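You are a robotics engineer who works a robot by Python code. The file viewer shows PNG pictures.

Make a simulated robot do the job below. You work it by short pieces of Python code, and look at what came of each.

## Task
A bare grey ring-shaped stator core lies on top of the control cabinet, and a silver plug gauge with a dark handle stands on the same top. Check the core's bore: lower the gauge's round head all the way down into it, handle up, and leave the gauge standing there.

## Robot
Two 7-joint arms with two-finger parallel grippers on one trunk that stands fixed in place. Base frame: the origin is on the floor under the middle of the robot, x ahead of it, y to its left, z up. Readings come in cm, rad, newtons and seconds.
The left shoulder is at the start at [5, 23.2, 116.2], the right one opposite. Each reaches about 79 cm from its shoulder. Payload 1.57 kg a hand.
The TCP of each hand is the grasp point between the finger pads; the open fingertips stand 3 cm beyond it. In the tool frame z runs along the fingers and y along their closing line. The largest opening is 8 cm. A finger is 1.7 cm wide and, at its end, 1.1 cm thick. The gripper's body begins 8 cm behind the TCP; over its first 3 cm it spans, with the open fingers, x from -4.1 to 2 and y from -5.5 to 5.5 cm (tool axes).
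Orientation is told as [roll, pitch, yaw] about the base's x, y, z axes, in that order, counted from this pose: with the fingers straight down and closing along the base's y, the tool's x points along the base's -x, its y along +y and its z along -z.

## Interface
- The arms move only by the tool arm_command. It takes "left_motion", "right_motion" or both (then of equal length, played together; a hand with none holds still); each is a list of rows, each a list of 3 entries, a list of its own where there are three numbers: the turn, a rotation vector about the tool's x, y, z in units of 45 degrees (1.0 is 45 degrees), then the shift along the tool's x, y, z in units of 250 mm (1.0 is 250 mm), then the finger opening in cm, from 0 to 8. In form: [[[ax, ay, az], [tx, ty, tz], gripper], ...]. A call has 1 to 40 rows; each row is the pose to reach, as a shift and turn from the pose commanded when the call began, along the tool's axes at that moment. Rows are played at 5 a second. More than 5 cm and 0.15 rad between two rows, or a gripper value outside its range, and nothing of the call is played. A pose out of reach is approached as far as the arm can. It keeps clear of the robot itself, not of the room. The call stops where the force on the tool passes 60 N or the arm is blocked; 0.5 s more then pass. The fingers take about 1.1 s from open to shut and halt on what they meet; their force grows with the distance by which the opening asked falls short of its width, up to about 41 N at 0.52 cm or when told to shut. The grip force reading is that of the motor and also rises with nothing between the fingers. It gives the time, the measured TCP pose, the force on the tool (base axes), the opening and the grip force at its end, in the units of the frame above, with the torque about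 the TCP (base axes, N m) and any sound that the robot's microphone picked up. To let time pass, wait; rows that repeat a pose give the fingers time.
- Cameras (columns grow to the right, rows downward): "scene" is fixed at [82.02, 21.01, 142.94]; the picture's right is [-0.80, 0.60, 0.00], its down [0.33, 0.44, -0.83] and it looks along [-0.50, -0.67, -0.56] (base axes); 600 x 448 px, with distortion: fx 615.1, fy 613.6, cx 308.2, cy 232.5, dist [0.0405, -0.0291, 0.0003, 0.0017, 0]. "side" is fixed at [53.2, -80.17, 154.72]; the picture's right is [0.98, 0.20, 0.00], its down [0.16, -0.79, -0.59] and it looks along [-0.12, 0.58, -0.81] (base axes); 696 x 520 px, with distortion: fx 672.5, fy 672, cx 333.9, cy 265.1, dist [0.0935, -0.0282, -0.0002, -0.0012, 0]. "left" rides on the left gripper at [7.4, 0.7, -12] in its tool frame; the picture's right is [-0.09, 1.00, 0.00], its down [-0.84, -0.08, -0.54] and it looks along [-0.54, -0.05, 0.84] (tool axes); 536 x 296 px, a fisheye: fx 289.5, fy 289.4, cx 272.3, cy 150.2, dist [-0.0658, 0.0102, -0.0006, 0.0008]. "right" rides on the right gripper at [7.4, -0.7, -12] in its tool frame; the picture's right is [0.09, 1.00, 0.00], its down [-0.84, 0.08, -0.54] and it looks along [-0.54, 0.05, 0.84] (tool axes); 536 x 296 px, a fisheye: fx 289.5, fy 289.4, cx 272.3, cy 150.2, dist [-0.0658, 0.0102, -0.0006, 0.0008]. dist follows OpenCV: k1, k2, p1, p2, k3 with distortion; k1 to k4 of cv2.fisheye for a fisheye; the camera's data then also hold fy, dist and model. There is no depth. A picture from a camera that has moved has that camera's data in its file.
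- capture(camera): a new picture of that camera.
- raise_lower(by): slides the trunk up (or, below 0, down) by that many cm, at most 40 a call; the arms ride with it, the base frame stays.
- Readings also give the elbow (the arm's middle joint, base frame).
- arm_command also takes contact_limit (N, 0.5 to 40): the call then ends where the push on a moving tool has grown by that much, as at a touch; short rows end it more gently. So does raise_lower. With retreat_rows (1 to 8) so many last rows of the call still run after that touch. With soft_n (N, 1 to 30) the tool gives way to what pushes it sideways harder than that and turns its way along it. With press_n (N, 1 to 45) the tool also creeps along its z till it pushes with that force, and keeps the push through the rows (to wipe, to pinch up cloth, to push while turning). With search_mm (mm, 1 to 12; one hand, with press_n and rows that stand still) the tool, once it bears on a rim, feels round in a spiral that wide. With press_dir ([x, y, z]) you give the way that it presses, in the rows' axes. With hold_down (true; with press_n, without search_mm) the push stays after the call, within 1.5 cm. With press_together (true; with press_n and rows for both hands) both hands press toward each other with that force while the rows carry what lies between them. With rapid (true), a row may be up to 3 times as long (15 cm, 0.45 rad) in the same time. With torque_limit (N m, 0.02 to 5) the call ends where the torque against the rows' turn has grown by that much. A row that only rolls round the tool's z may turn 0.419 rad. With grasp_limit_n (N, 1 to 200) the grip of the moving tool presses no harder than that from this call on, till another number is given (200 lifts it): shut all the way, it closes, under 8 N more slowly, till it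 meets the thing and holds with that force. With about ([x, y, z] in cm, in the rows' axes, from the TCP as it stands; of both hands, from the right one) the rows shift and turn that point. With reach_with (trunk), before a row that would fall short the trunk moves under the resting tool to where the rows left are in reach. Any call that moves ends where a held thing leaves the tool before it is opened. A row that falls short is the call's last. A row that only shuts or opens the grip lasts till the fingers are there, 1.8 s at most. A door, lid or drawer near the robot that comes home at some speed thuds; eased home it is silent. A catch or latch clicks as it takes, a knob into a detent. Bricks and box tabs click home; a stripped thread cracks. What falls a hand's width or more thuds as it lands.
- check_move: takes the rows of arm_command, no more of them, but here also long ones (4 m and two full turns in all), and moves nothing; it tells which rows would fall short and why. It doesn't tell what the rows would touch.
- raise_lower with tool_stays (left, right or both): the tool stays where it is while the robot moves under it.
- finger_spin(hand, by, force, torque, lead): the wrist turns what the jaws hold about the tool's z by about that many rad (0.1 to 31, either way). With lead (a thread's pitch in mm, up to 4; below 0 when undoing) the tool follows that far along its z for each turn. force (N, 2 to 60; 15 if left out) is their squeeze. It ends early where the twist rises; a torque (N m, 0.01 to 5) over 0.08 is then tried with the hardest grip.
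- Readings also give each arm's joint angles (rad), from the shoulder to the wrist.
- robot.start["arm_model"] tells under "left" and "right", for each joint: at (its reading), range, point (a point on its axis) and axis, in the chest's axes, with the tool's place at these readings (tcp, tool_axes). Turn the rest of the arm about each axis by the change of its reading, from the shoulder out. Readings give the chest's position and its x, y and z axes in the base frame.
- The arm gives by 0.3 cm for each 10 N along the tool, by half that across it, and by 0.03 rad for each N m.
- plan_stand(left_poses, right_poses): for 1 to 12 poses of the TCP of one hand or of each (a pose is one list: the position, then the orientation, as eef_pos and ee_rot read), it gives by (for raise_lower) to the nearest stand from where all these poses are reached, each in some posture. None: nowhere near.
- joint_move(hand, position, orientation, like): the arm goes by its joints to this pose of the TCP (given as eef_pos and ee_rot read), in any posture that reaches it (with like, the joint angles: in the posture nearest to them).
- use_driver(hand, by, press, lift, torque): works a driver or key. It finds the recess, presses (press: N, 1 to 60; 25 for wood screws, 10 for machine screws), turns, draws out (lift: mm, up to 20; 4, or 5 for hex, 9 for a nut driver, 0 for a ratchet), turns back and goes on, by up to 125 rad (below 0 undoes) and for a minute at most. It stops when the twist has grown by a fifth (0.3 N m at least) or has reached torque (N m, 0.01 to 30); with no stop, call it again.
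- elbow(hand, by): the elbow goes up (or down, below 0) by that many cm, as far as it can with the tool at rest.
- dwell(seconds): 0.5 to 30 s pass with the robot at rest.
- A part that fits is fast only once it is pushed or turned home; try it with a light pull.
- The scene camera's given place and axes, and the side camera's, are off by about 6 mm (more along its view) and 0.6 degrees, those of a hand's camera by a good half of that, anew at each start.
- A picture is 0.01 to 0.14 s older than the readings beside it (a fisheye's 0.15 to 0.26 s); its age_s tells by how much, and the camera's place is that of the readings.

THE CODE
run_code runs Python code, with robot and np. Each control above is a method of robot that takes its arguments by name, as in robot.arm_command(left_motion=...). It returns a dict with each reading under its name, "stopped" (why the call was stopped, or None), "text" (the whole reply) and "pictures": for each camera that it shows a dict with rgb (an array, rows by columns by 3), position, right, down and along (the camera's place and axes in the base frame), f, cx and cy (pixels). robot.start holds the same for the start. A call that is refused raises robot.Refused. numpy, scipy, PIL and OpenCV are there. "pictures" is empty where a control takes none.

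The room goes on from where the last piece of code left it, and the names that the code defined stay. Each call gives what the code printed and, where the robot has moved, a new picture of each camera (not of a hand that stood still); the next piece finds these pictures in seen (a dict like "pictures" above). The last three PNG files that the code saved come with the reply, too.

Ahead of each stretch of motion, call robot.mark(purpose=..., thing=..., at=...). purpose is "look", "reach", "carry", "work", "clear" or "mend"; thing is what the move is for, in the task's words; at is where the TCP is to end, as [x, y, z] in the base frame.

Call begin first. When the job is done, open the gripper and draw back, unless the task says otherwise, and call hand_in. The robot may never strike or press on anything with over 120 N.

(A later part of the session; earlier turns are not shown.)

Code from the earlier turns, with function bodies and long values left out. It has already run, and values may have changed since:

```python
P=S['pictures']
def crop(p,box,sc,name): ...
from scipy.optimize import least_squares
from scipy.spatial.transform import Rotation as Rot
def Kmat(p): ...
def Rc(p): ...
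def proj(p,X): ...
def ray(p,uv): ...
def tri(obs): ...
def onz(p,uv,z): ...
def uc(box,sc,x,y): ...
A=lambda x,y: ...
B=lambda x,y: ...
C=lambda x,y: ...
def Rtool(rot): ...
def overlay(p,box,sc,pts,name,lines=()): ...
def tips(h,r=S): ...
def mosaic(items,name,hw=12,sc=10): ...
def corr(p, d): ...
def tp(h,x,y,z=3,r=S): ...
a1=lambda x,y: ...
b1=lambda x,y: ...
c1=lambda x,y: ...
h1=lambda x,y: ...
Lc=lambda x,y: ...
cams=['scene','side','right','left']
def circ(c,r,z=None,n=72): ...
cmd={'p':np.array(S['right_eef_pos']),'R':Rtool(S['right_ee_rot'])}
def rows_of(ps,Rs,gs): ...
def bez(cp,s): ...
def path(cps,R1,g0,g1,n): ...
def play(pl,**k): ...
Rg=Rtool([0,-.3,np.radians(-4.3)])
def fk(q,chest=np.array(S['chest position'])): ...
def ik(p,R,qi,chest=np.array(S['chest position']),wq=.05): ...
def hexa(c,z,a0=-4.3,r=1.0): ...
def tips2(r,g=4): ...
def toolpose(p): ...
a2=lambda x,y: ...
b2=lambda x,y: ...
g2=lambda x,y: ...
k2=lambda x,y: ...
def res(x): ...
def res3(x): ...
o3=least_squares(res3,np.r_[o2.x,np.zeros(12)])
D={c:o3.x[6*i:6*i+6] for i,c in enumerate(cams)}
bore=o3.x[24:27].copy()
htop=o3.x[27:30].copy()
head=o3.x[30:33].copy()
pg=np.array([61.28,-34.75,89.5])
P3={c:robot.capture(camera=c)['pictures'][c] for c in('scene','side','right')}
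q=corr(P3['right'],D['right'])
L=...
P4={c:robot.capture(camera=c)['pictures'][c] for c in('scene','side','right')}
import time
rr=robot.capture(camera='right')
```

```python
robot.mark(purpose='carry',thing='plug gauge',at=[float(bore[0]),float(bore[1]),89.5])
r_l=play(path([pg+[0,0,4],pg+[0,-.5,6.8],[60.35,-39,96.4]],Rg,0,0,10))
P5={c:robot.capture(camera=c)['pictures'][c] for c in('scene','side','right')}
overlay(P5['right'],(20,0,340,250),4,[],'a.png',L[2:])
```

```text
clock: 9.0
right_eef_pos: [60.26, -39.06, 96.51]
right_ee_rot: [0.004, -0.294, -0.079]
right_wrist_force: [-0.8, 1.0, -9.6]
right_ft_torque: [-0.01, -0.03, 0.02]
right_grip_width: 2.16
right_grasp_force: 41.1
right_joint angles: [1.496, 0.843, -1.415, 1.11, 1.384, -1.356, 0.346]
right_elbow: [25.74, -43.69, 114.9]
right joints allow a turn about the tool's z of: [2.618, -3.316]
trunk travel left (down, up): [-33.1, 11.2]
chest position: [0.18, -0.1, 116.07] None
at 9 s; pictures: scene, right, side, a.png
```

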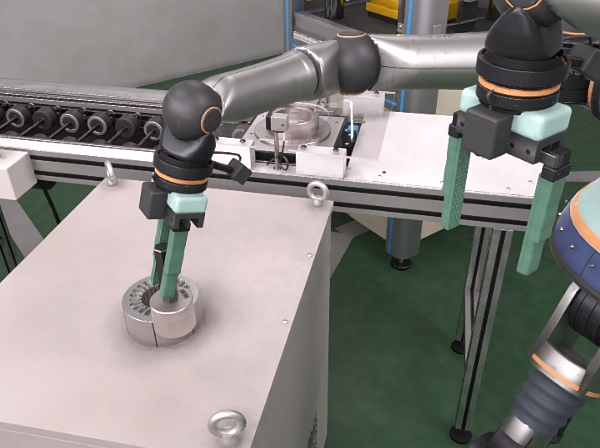

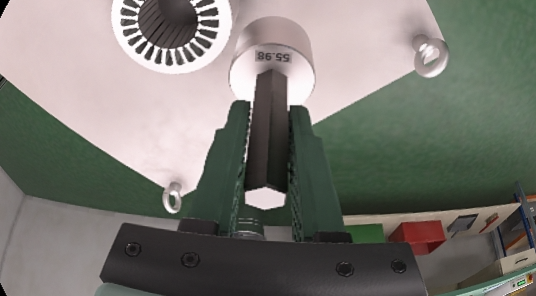

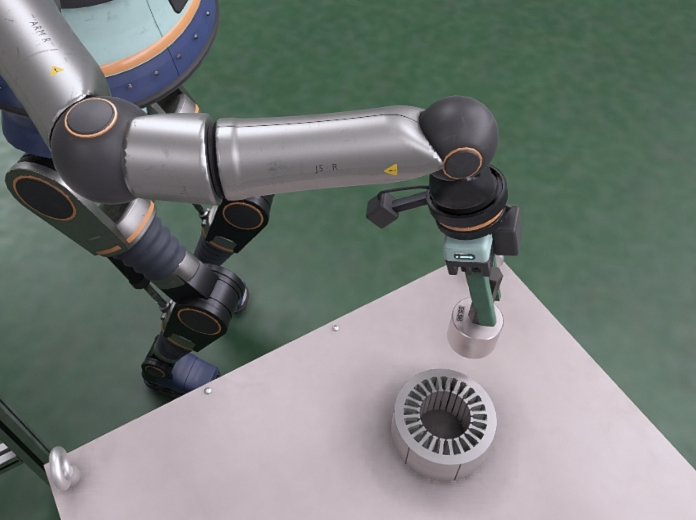

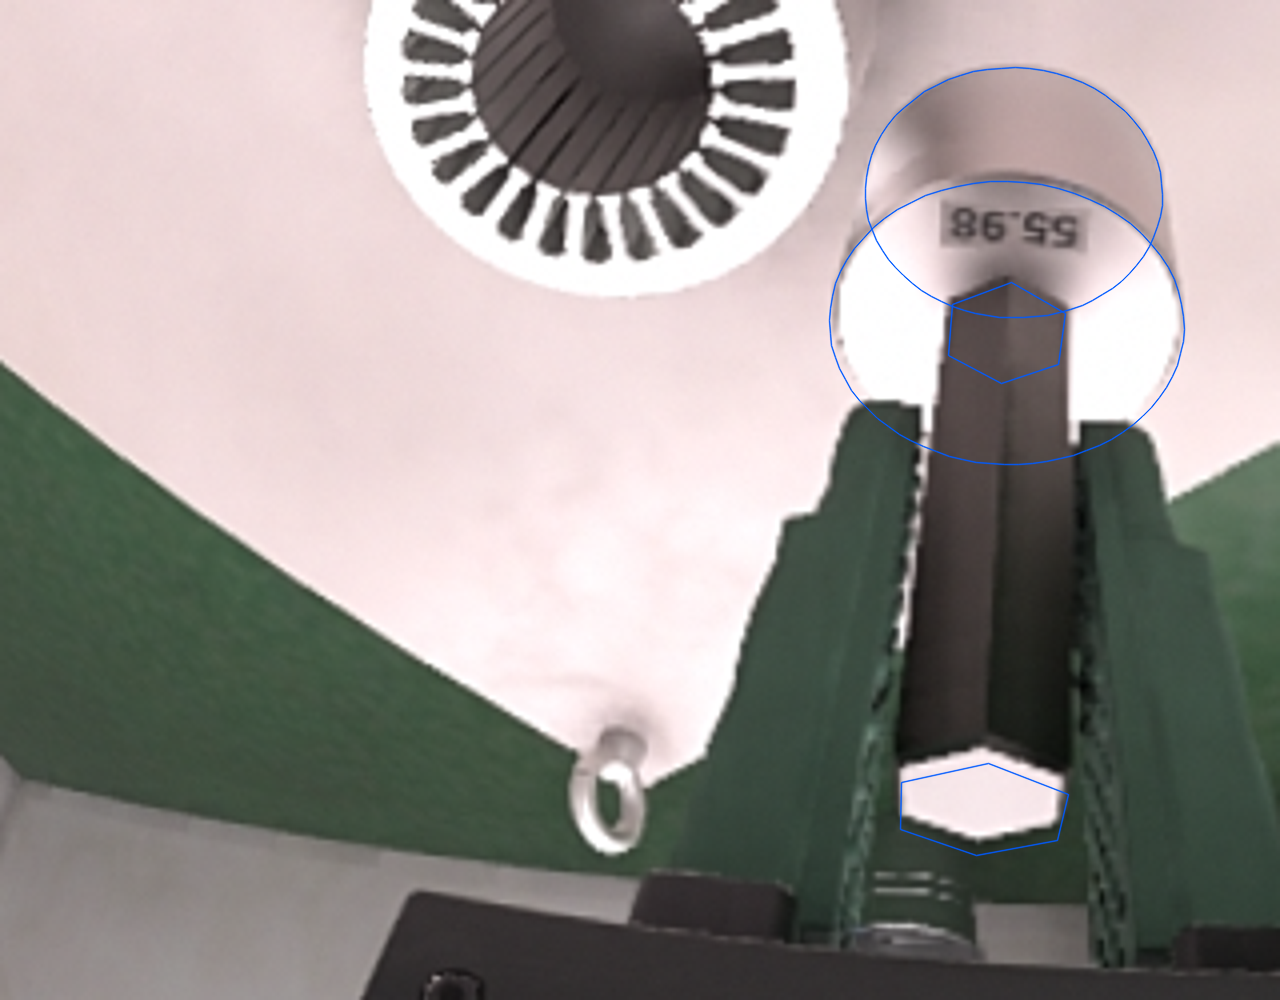

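```python
ph=np.array([58.42,-47.83,95.0])
r_h=play(path([[59.2,-44,96.6],ph+[0,0,1.2],ph],Rg,0,0,9))
P6={c:robot.capture(camera=c)['pictures'][c] for c in('scene','side','right')}
overlay(P6['right'],(180,0,360,130),6,[],'a.png')
overlay(P6['scene'],(110,235,215,355),8,[],'b.png')
overlay(P6['side'],(380,350,510,490),7,[],'c.png')
```

```text
clock: 10.9
right_eef_pos: [58.31, -47.76, 95.02]
right_ee_rot: [0.006, -0.294, -0.08]
right_wrist_force: [-0.4, -0.9, -10.6]
right_ft_torque: [0.0, -0.01, -0.02]
right_grip_width: 2.16
right_grasp_force: 40.8
right_joint angles: [1.442, 0.948, -1.363, 0.979, 1.422, -1.318, 0.105]
right_elbow: [23.72, -45.95, 114.35]
right joints allow a turn about the tool's z of: [2.793, -2.967]
trunk travel left (down, up): [-33.1, 11.2]
chest position: [0.19, -0.12, 116.07] None
at 11 s; pictures: scene, right, side, a.png, b.png, c.png
```

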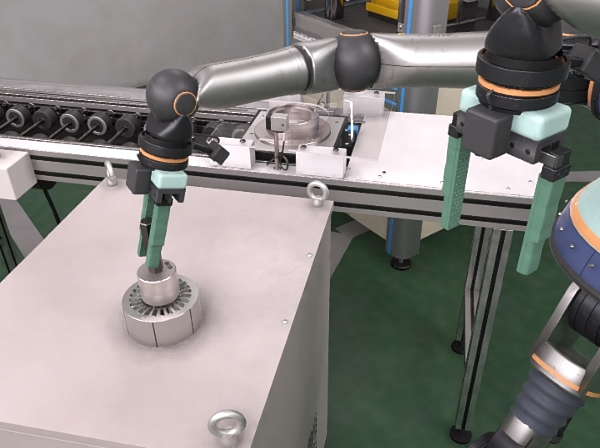

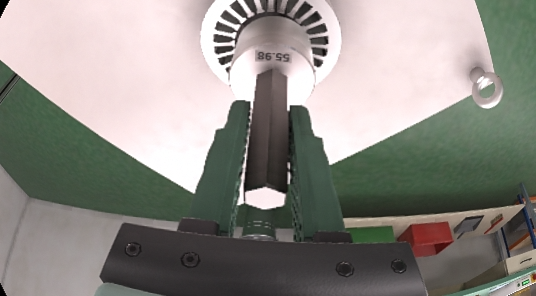

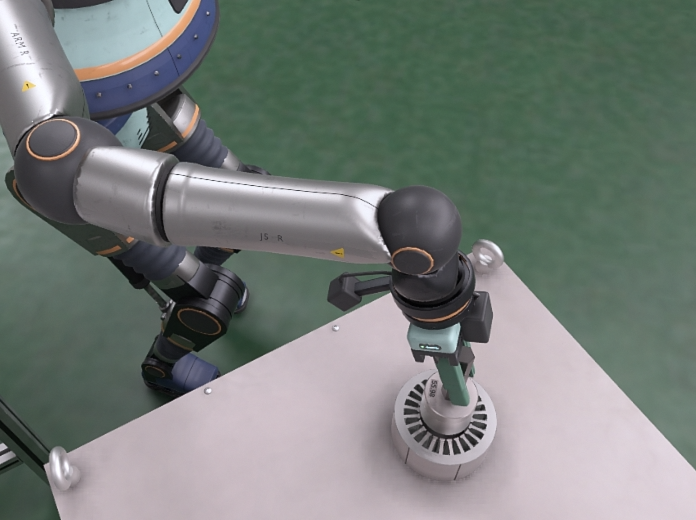

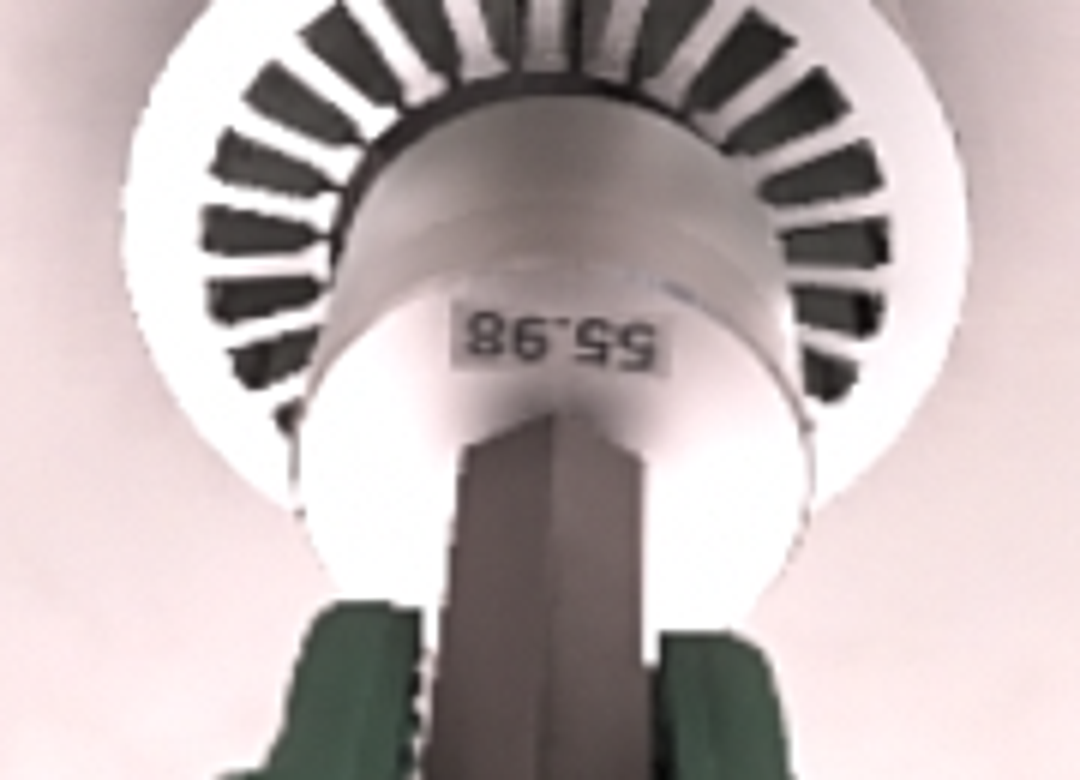

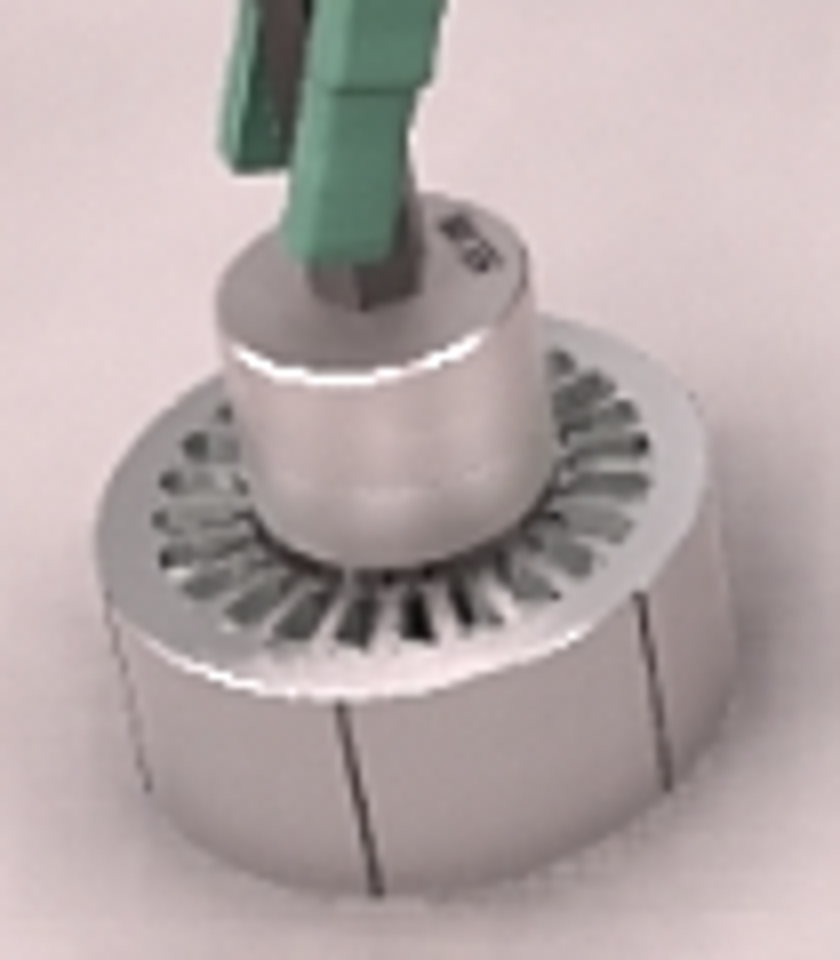

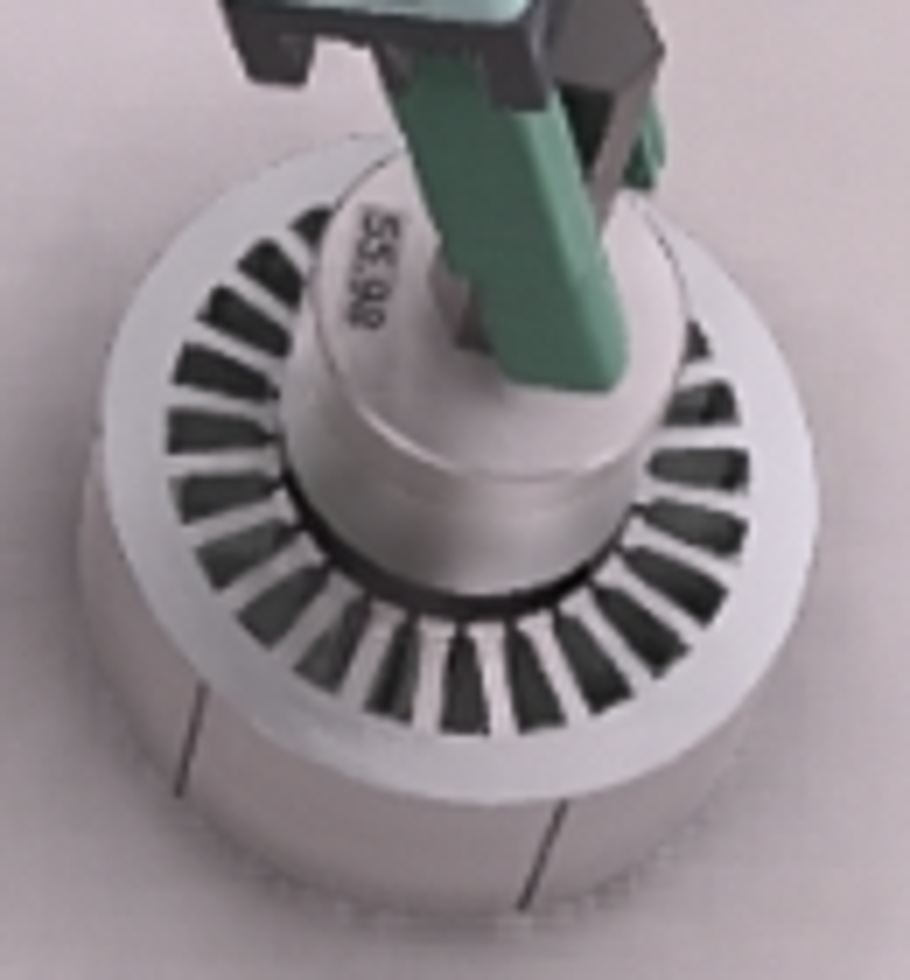

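```python
from scipy.ndimage import map_coordinates, gaussian_filter1d
def gray(p): return p['rgb'].astype(float).mean(2)
def edges(q,c,r,angs,sign,span=.35):
    g=gray(q);out=[]
    for a in np.radians(angs):
        rs=np.linspace(r-span,r+span,71); X=np.c_[c[0]+rs*np.cos(a),c[1]+rs*np.sin(a),np.full(71,c[2])]
        uv=proj(q,X)
        if uv[:,1].min()<0: continue
        v=map_coordinates(g,[uv[:,1],uv[:,0]],order=3,mode='nearest'); d=gaussian_filter1d(v,3,order=1); d=np.abs(d) if sign==0 else d*sign
        i=np.argmax(d)
        if 3<i<67 and d[i]>.4: out.append(uv[i])
    return np.array(out)
def fitc(q,uv,c,r,fixr=False):
    X=onz(q,uv,c[2])
    o=least_squares(lambda x:np.linalg.norm(X[:,:2]-x[:2],axis=1)-(r if fixr else x[2]),[c[0],c[1],r],loss='soft_l1',f_scale=.02); return o.x,np.median(abs(o.fun)),len(uv)
Q6={c:corr(P6[c],D[c]) for c in P6}; Q0={c:corr(P[c],D[c]) for c in P}
cc={};E={}
for c in('scene','side'):
    e=edges(Q0[c],bore,2.78,np.arange(0,360,3),1,.25); f1=fitc(Q0[c],e,bore,2.78)
    e2=edges(Q0[c],bore,5.5,np.arange(0,360,3),0,.25); f2=fitc(Q0[c],e2,bore,5.5); print(c,'bore',f1,'outer',f2); cc[c]=np.r_[f1[0][:2],bore[2]]
q=Q6['right']
e2=edges(q,bore,5.5,np.r_[40:140:2,220:320:2],-1,.5); f2=fitc(q,e2,bore,5.5); print('right outer',f2); cc['right']=np.r_[f2[0][:2],bore[2]]
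e=edges(q,cc['right'],2.8,np.r_[160:260:2],1,.12); print('bore r in hand view',np.median(np.linalg.norm(onz(q,e,bore[2])-cc['right'],axis=1)))
a3=lambda x,y:uc((180,0),6,x,y); b3=lambda x,y:uc((110,235),8,x,y); c3=lambda x,y:uc((380,350),7,x,y)
seed={'right':[a3(*v) for v in[(340,245),(372,180),(440,122),(550,95),(650,108),(730,155),(779,232)]],
      'scene':[b3(*v) for v in[(254,515),(300,553),(380,570),(460,557),(520,522),(552,475)]],
      'side':[c3(*v) for v in[(288,460),(330,535),(400,582),(470,596),(550,583),(610,540),(645,470)]]}
gb=bore+[0,0,.7]
for c in seed:
    q=Q6[c]; f=fitc(q,np.array(seed[c]),gb,2.75)[0]; c0=np.r_[f[:2],gb[2]]
    am=np.degrees(np.arctan2(*(q['position']-c0)[1::-1]))
    E[c]=edges(q,c0,f[2],np.arange(am-70,am+70,2),-1,.16); f=fitc(q,E[c],gb,2.75); print(c,'gauge bottom',f,f[0][:2]-cc[c][:2])
def rj(x): return np.concatenate([np.linalg.norm(onz(Q6[c],E[c],bore[2]+x[2])[:,:2]-cc[c][:2]-x[:2],axis=1)-x[3] for c in E])
oj=least_squares(rj,[0,0,.7,2.75],loss='soft_l1',f_scale=.02); print(oj.x,np.median(abs(oj.fun)))
for c,box,sc,n in(('right',(180,0,360,130),6,'a'),('scene',(110,235,215,355),8,'b'),('side',(380,350,510,490),7,'c')):
    overlay(Q6[c],box,sc,E[c],n+'.png',[proj(Q6[c],circ(cc[c],5.5)),proj(Q6[c],circ(cc[c]+oj.x[:3],oj.x[3])),proj(Q6[c],circ(cc[c]+oj.x[:3]+[0,0,4.2],oj.x[3]))])
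```

```text
scene bore (array([ 58.396, -47.807,   2.729]), np.float64(0.022414529568601793), 116) outer (array([ 58.426, -47.762,   5.498]), np.float64(0.035432328212344544), 115)
side bore (array([ 58.399, -47.705,   2.745]), np.float64(0.009408972371810709), 119) outer (array([ 58.403, -47.717,   5.473]), np.float64(0.010946152981016866), 120)
right outer (array([ 58.114, -47.886,   5.392]), np.float64(0.014570223480387057), 93)
bore r in hand view 2.7142857142857144
right gauge bottom (array([ 58.203, -47.62 ,   2.766]), np.float64(0.009702632367395658), 67) [0.089 0.266]
scene gauge bottom (array([ 58.46 , -47.402,   2.641]), np.float64(0.0170478237628211), 70) [0.064 0.405]
side gauge bottom (array([ 58.381, -47.519,   2.761]), np.float64(0.010404906835643768), 70) [-0.018  0.186]
[0.02  0.193 0.586 2.707] 0.030024143729310282
at 11 s; pictures: a.png, b.png, c.png
```

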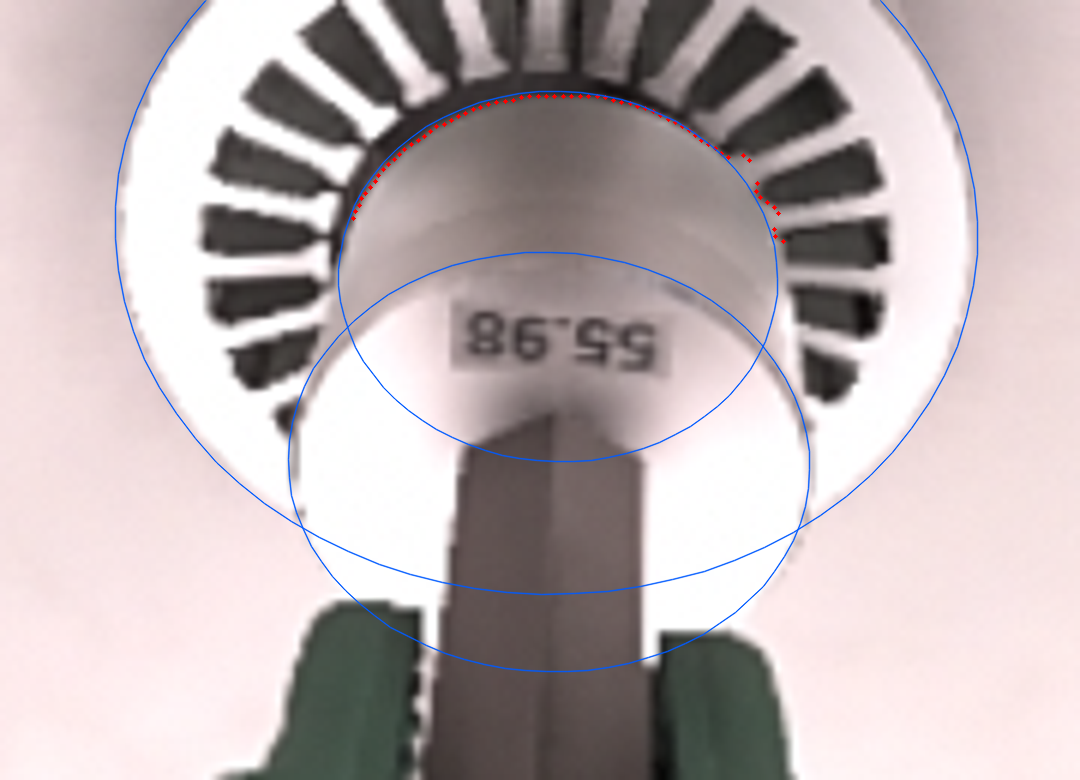

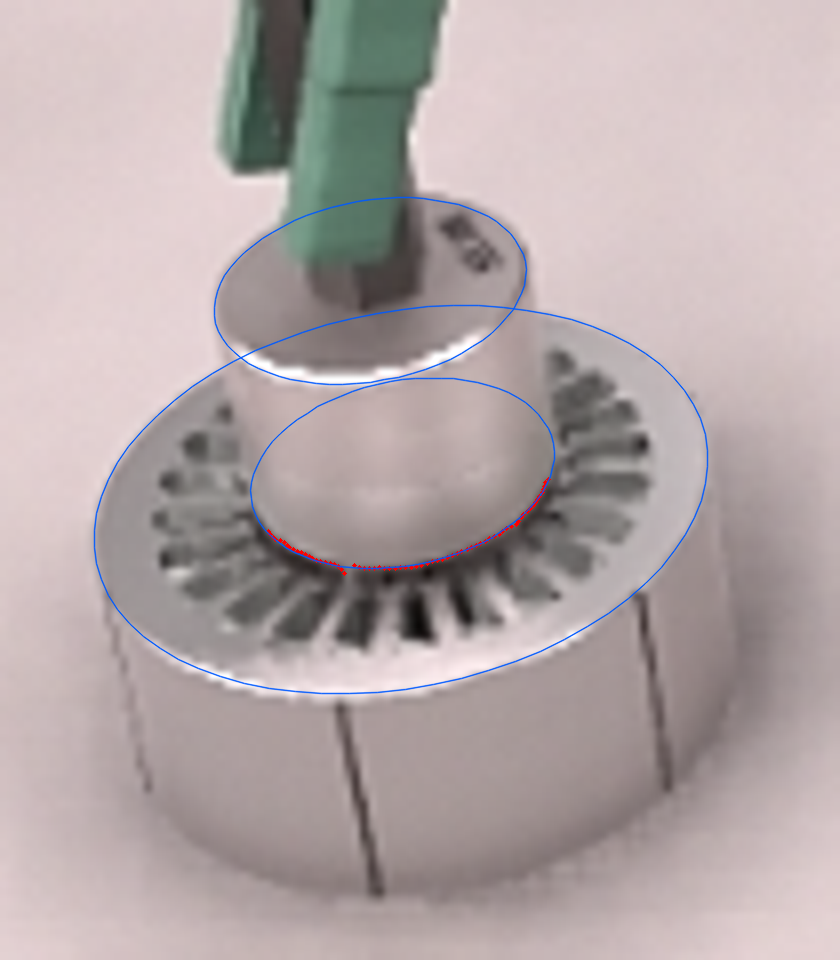

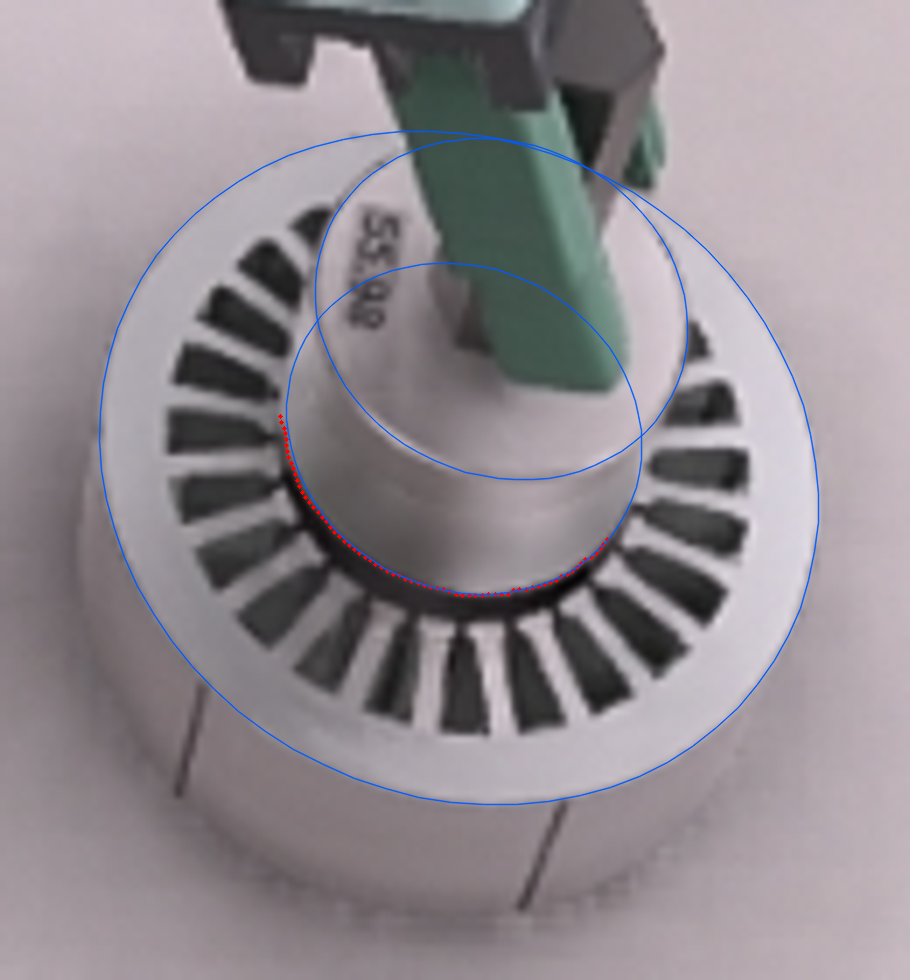

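```python
Ri=Rot.from_rotvec([-.004,-.004,0]).as_matrix()@Rg
pi_=ph+[-.045,-.195,0]
dz=[.05,.12,.22,.35,.5,.65,.8,1.0,1.25,1.55,1.9,2.3,2.7,3.1,3.5,3.9,4.3,4.65,4.95,5.2,5.4,5.55,5.7,5.85]
ps=[pi_-[0,0,d] for d in dz]; ps[0]=ph+(pi_-ph)*.6-[0,0,.05]
robot.mark(purpose='carry',thing='plug gauge',at=[float(pi_[0]),float(pi_[1]),89.5])
r_i=play((ps,[Ri]*len(ps),[0]*len(ps)),contact_limit=6)
P7={c:robot.capture(camera=c)['pictures'][c] for c in('scene','side','right')}
overlay(P7['right'],(180,0,360,130),6,[],'a.png')
overlay(P7['scene'],(110,235,215,355),8,[],'b.png')
overlay(P7['side'],(380,350,510,490),7,[],'c.png')
```

```text
clock: 14.7
right_eef_pos: [58.38, -48.05, 91.73]
right_ee_rot: [0.0, -0.302, -0.079]
right_wrist_force: [0.8, 0.6, -9.8]
right_ft_torque: [0.05, -0.11, 0.03]
right_grip_width: 2.16
right_grasp_force: 41.6
right_joint angles: [1.381, 0.949, -1.379, 0.976, 1.428, -1.236, 0.103]
right_elbow: [23.67, -46.19, 113.22]
right joints allow a turn about the tool's z of: [2.793, -2.967]
trunk travel left (down, up): [-33.2, 11.1]
chest position: [0.14, -0.06, 116.3]
stopped in row 16 (right hand): the force on the tool changed by as much as was asked; the commanded pose now lies on the row's line, as far along as the tool got stopped in row 16 (right hand): the force on the tool changed by as much as was asked; the commanded pose now lies on the row's line, as far along as the tool got
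at 15 s; pictures: scene, right, side, a.png, b.png, c.png
```

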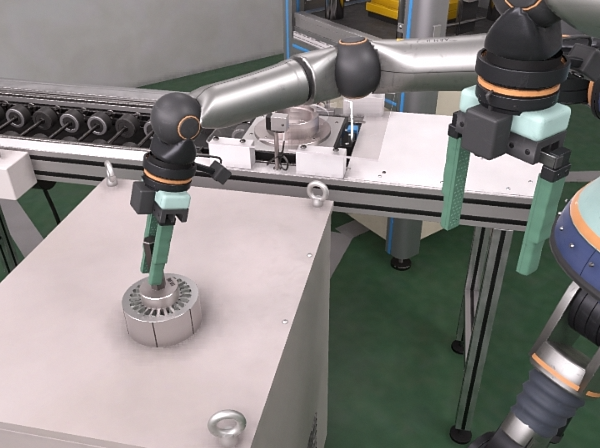

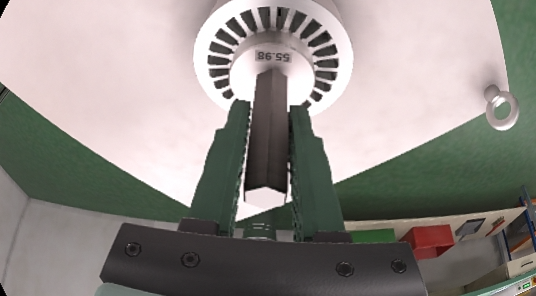

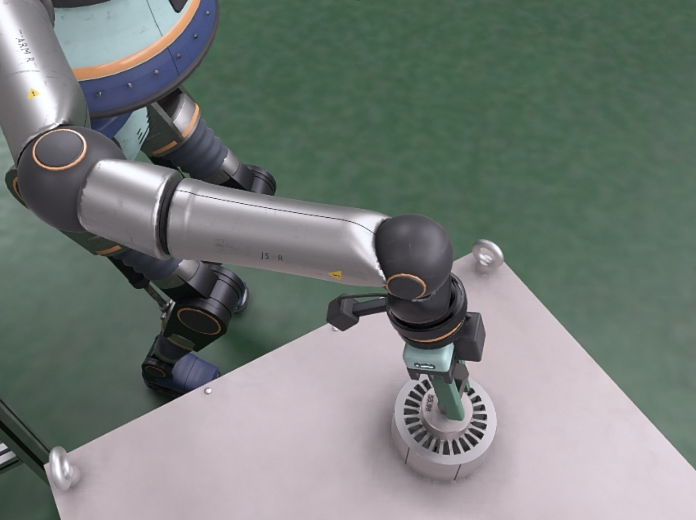

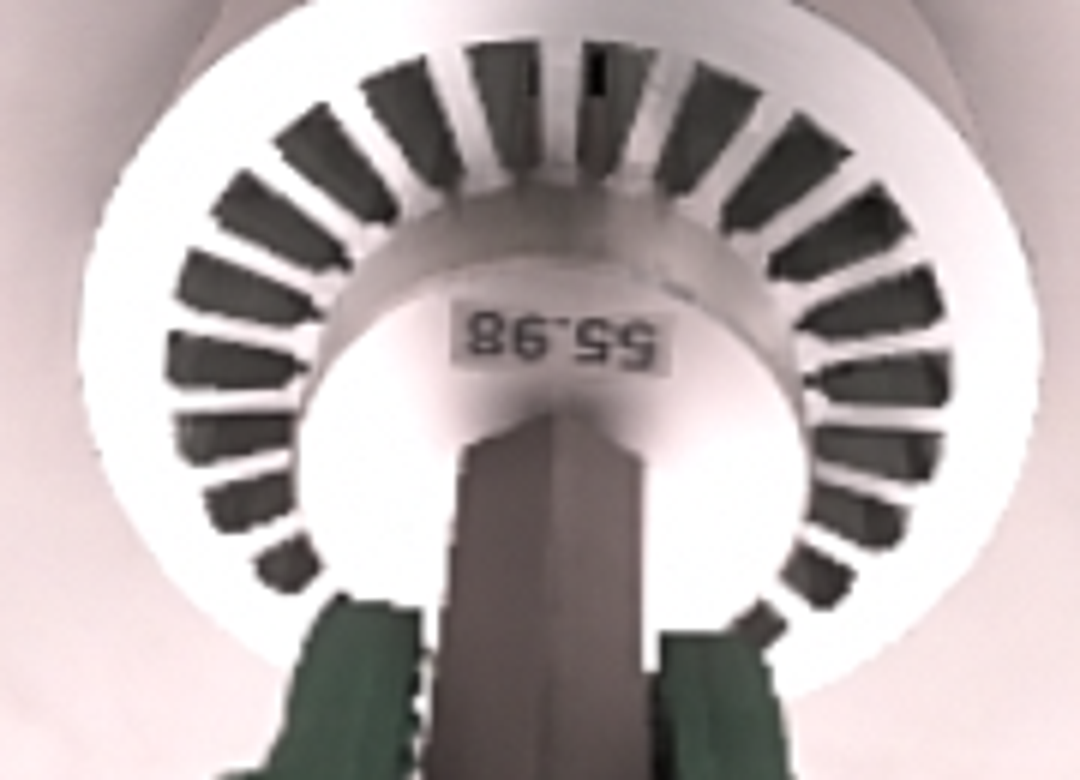

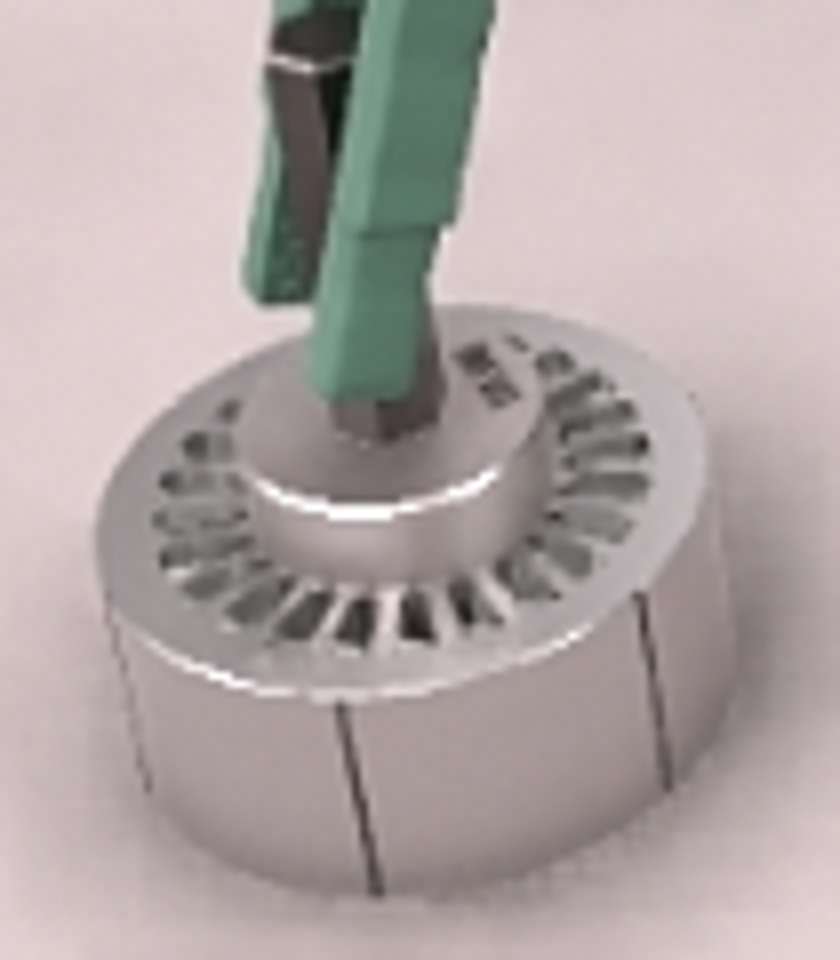

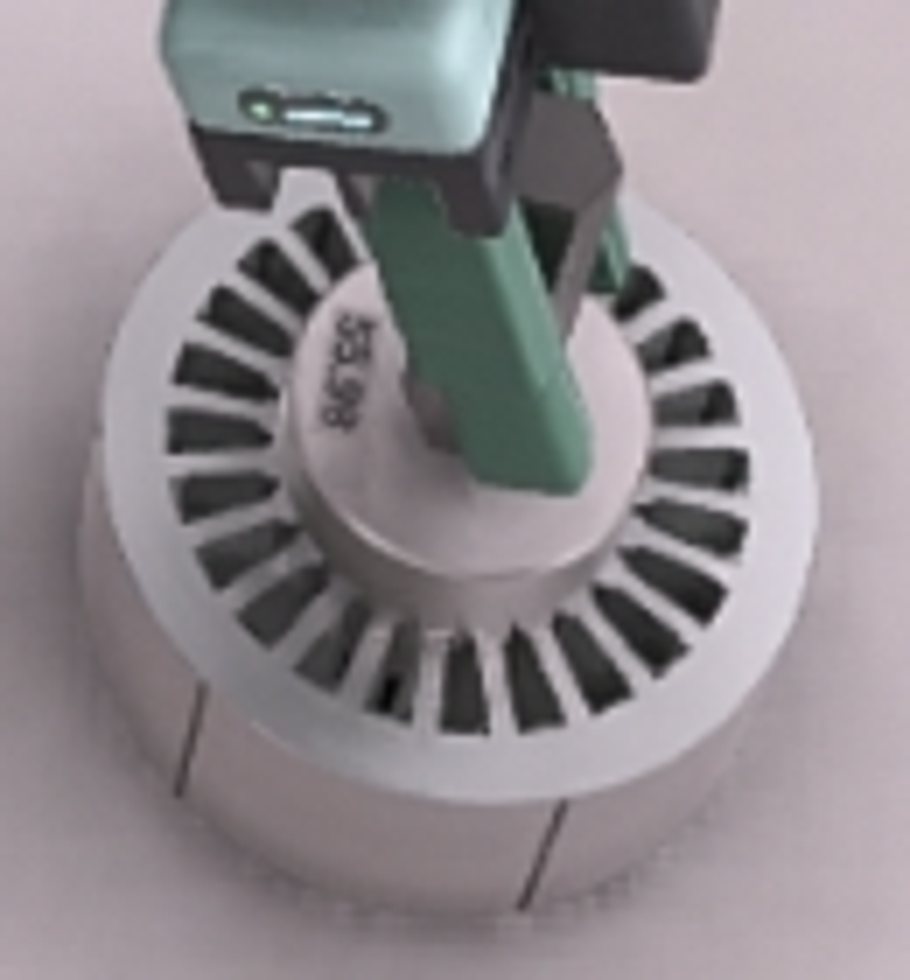

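```python
cmd['p']=np.array([pi_[0],pi_[1],91.7]); p7=cmd['p'].copy()
dz=[.15,.4,.7,1.0,1.3,1.55,1.8,2.0,2.15,2.3,2.45,2.6,2.75,2.9]
ps=[p7+[.02,.01,-d] for d in dz]
r_j=play((ps,[Ri]*len(ps),[0]*len(ps)),contact_limit=13)
P8={c:robot.capture(camera=c)['pictures'][c] for c in('scene','side','right')}
overlay(P8['right'],(180,0,360,130),6,[],'a.png')
overlay(P8['scene'],(110,235,215,355),8,[],'b.png')
overlay(P8['side'],(380,350,510,490),7,[],'c.png')
```

```text
clock: 17.8
right_eef_pos: [58.4, -48.09, 89.6]
right_ee_rot: [0.001, -0.309, -0.078]
right_wrist_force: [-0.4, -1.5, 0.0]
right_ft_torque: [0.09, -0.17, -0.13]
right_grip_width: 2.15
right_grasp_force: 41.0
right_joint angles: [1.33, 0.934, -1.374, 0.951, 1.424, -1.183, 0.094]
right_elbow: [23.77, -45.7, 112.15]
right joints allow a turn about the tool's z of: [2.793, -2.967]
trunk travel left (down, up): [-33.2, 11.1]
chest position: [-0.03, -0.07, 116.25] None
at 18 s; pictures: scene, right, side, a.png, b.png, c.png
```

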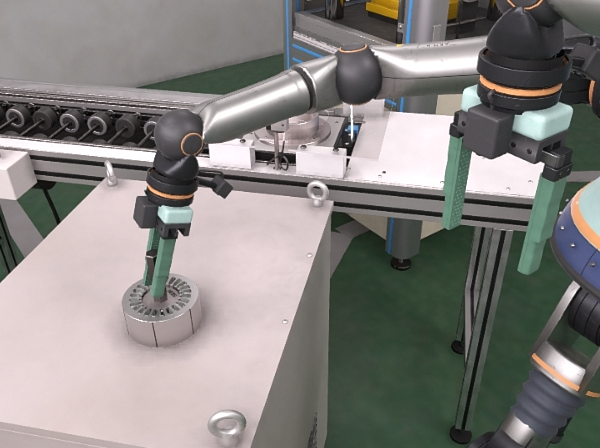

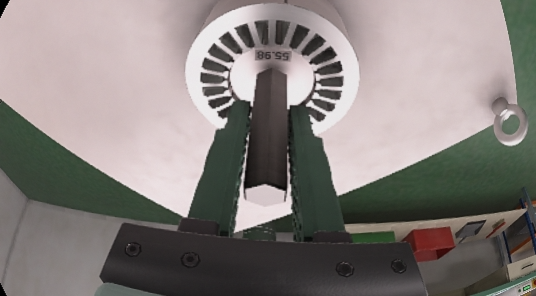

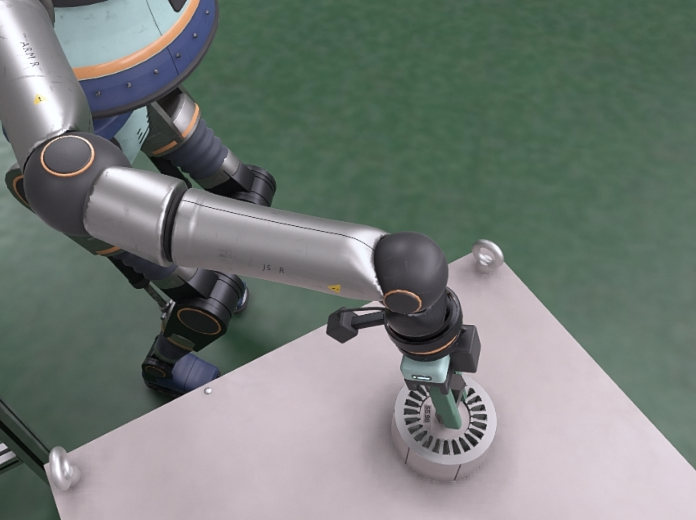

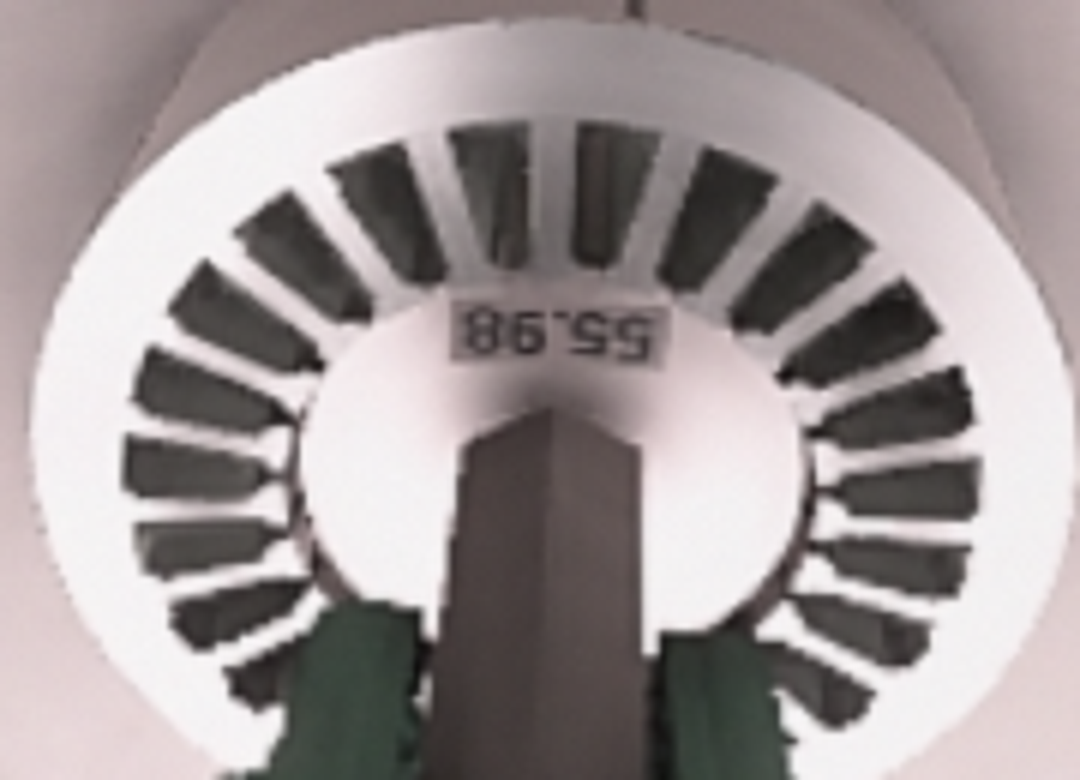

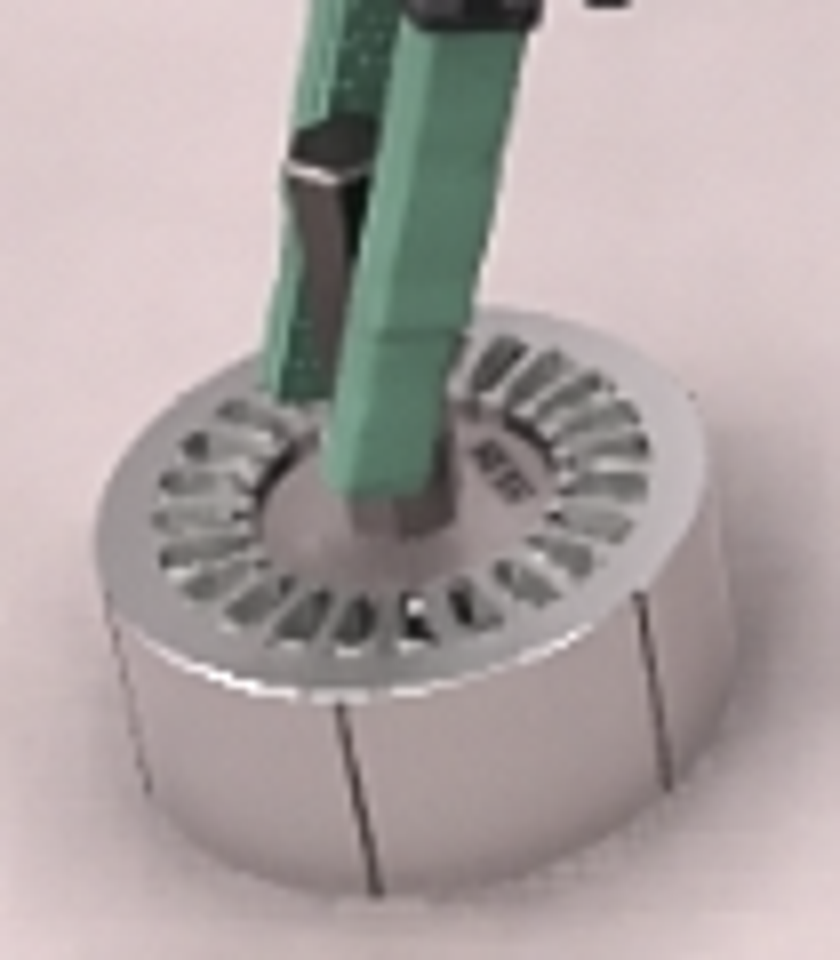

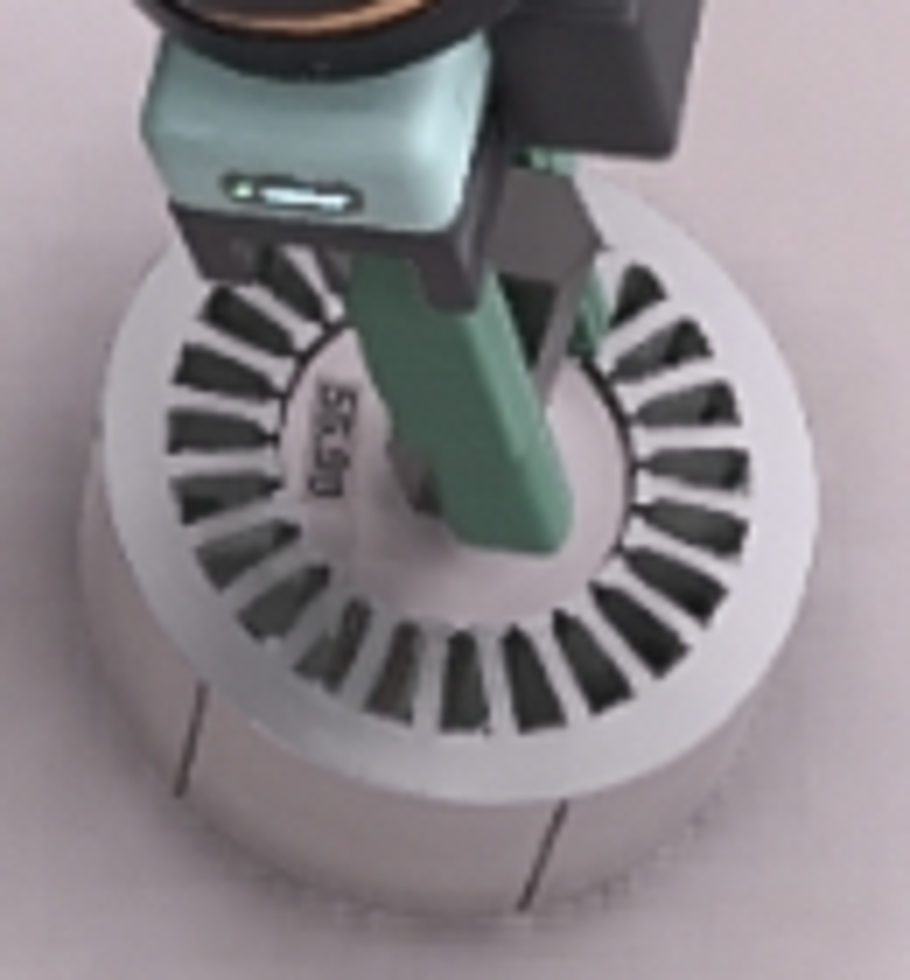

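```python
p8=cmd['p'].copy(); pe=np.array([49.,-46.,105.])
robot.mark(purpose='clear',thing='plug gauge',at=pe.tolist())
ps,Rs,gs=path([p8-Ri[:,2]*9,pe],Ri,6,8,9)
pl=([p8,p8+[0,0,.1]]+ps,[Ri]*2+Rs,[4.5,6]+gs)
ck=robot.check_move(right_motion=rows_of(*pl))['text']; print(ck)
if 'every row' in ck:
    r_e=play(pl)
    P9={c:robot.capture(camera=c)['pictures'][c] for c in('scene','side','right')}
    for c,box,sc,n in(('scene',(110,225,215,355),8,'b'),('side',(380,350,510,490),7,'c')):
        q=corr(P9[c],D[c]); overlay(q,box,sc,[],n+'.png',[proj(q,circ(cc[c],5.5)),proj(q,hexa(cc[c],htop[2]))])
```

```text
every row is in reach
clock: 22.1
right_eef_pos: [48.9, -46.09, 105.08]
right_ee_rot: [-0.004, -0.308, -0.075]
right_wrist_force: [0.9, -0.5, -0.7]
right_ft_torque: [0.02, 0.0, 0.01]
right_grip_width: 7.82
right_grasp_force: 0.1
right_joint angles: [1.539, 1.257, -1.23, 1.525, 1.442, -1.588, 0.319]
right_elbow: [16.16, -50.77, 116.66]
right joints allow a turn about the tool's z of: [2.618, -3.316]
trunk travel left (down, up): [-33.1, 11.1]
chest position: [-0.01, -0.05, 116.25] None
at 22 s; pictures: scene, right, side, b.png, c.png
```

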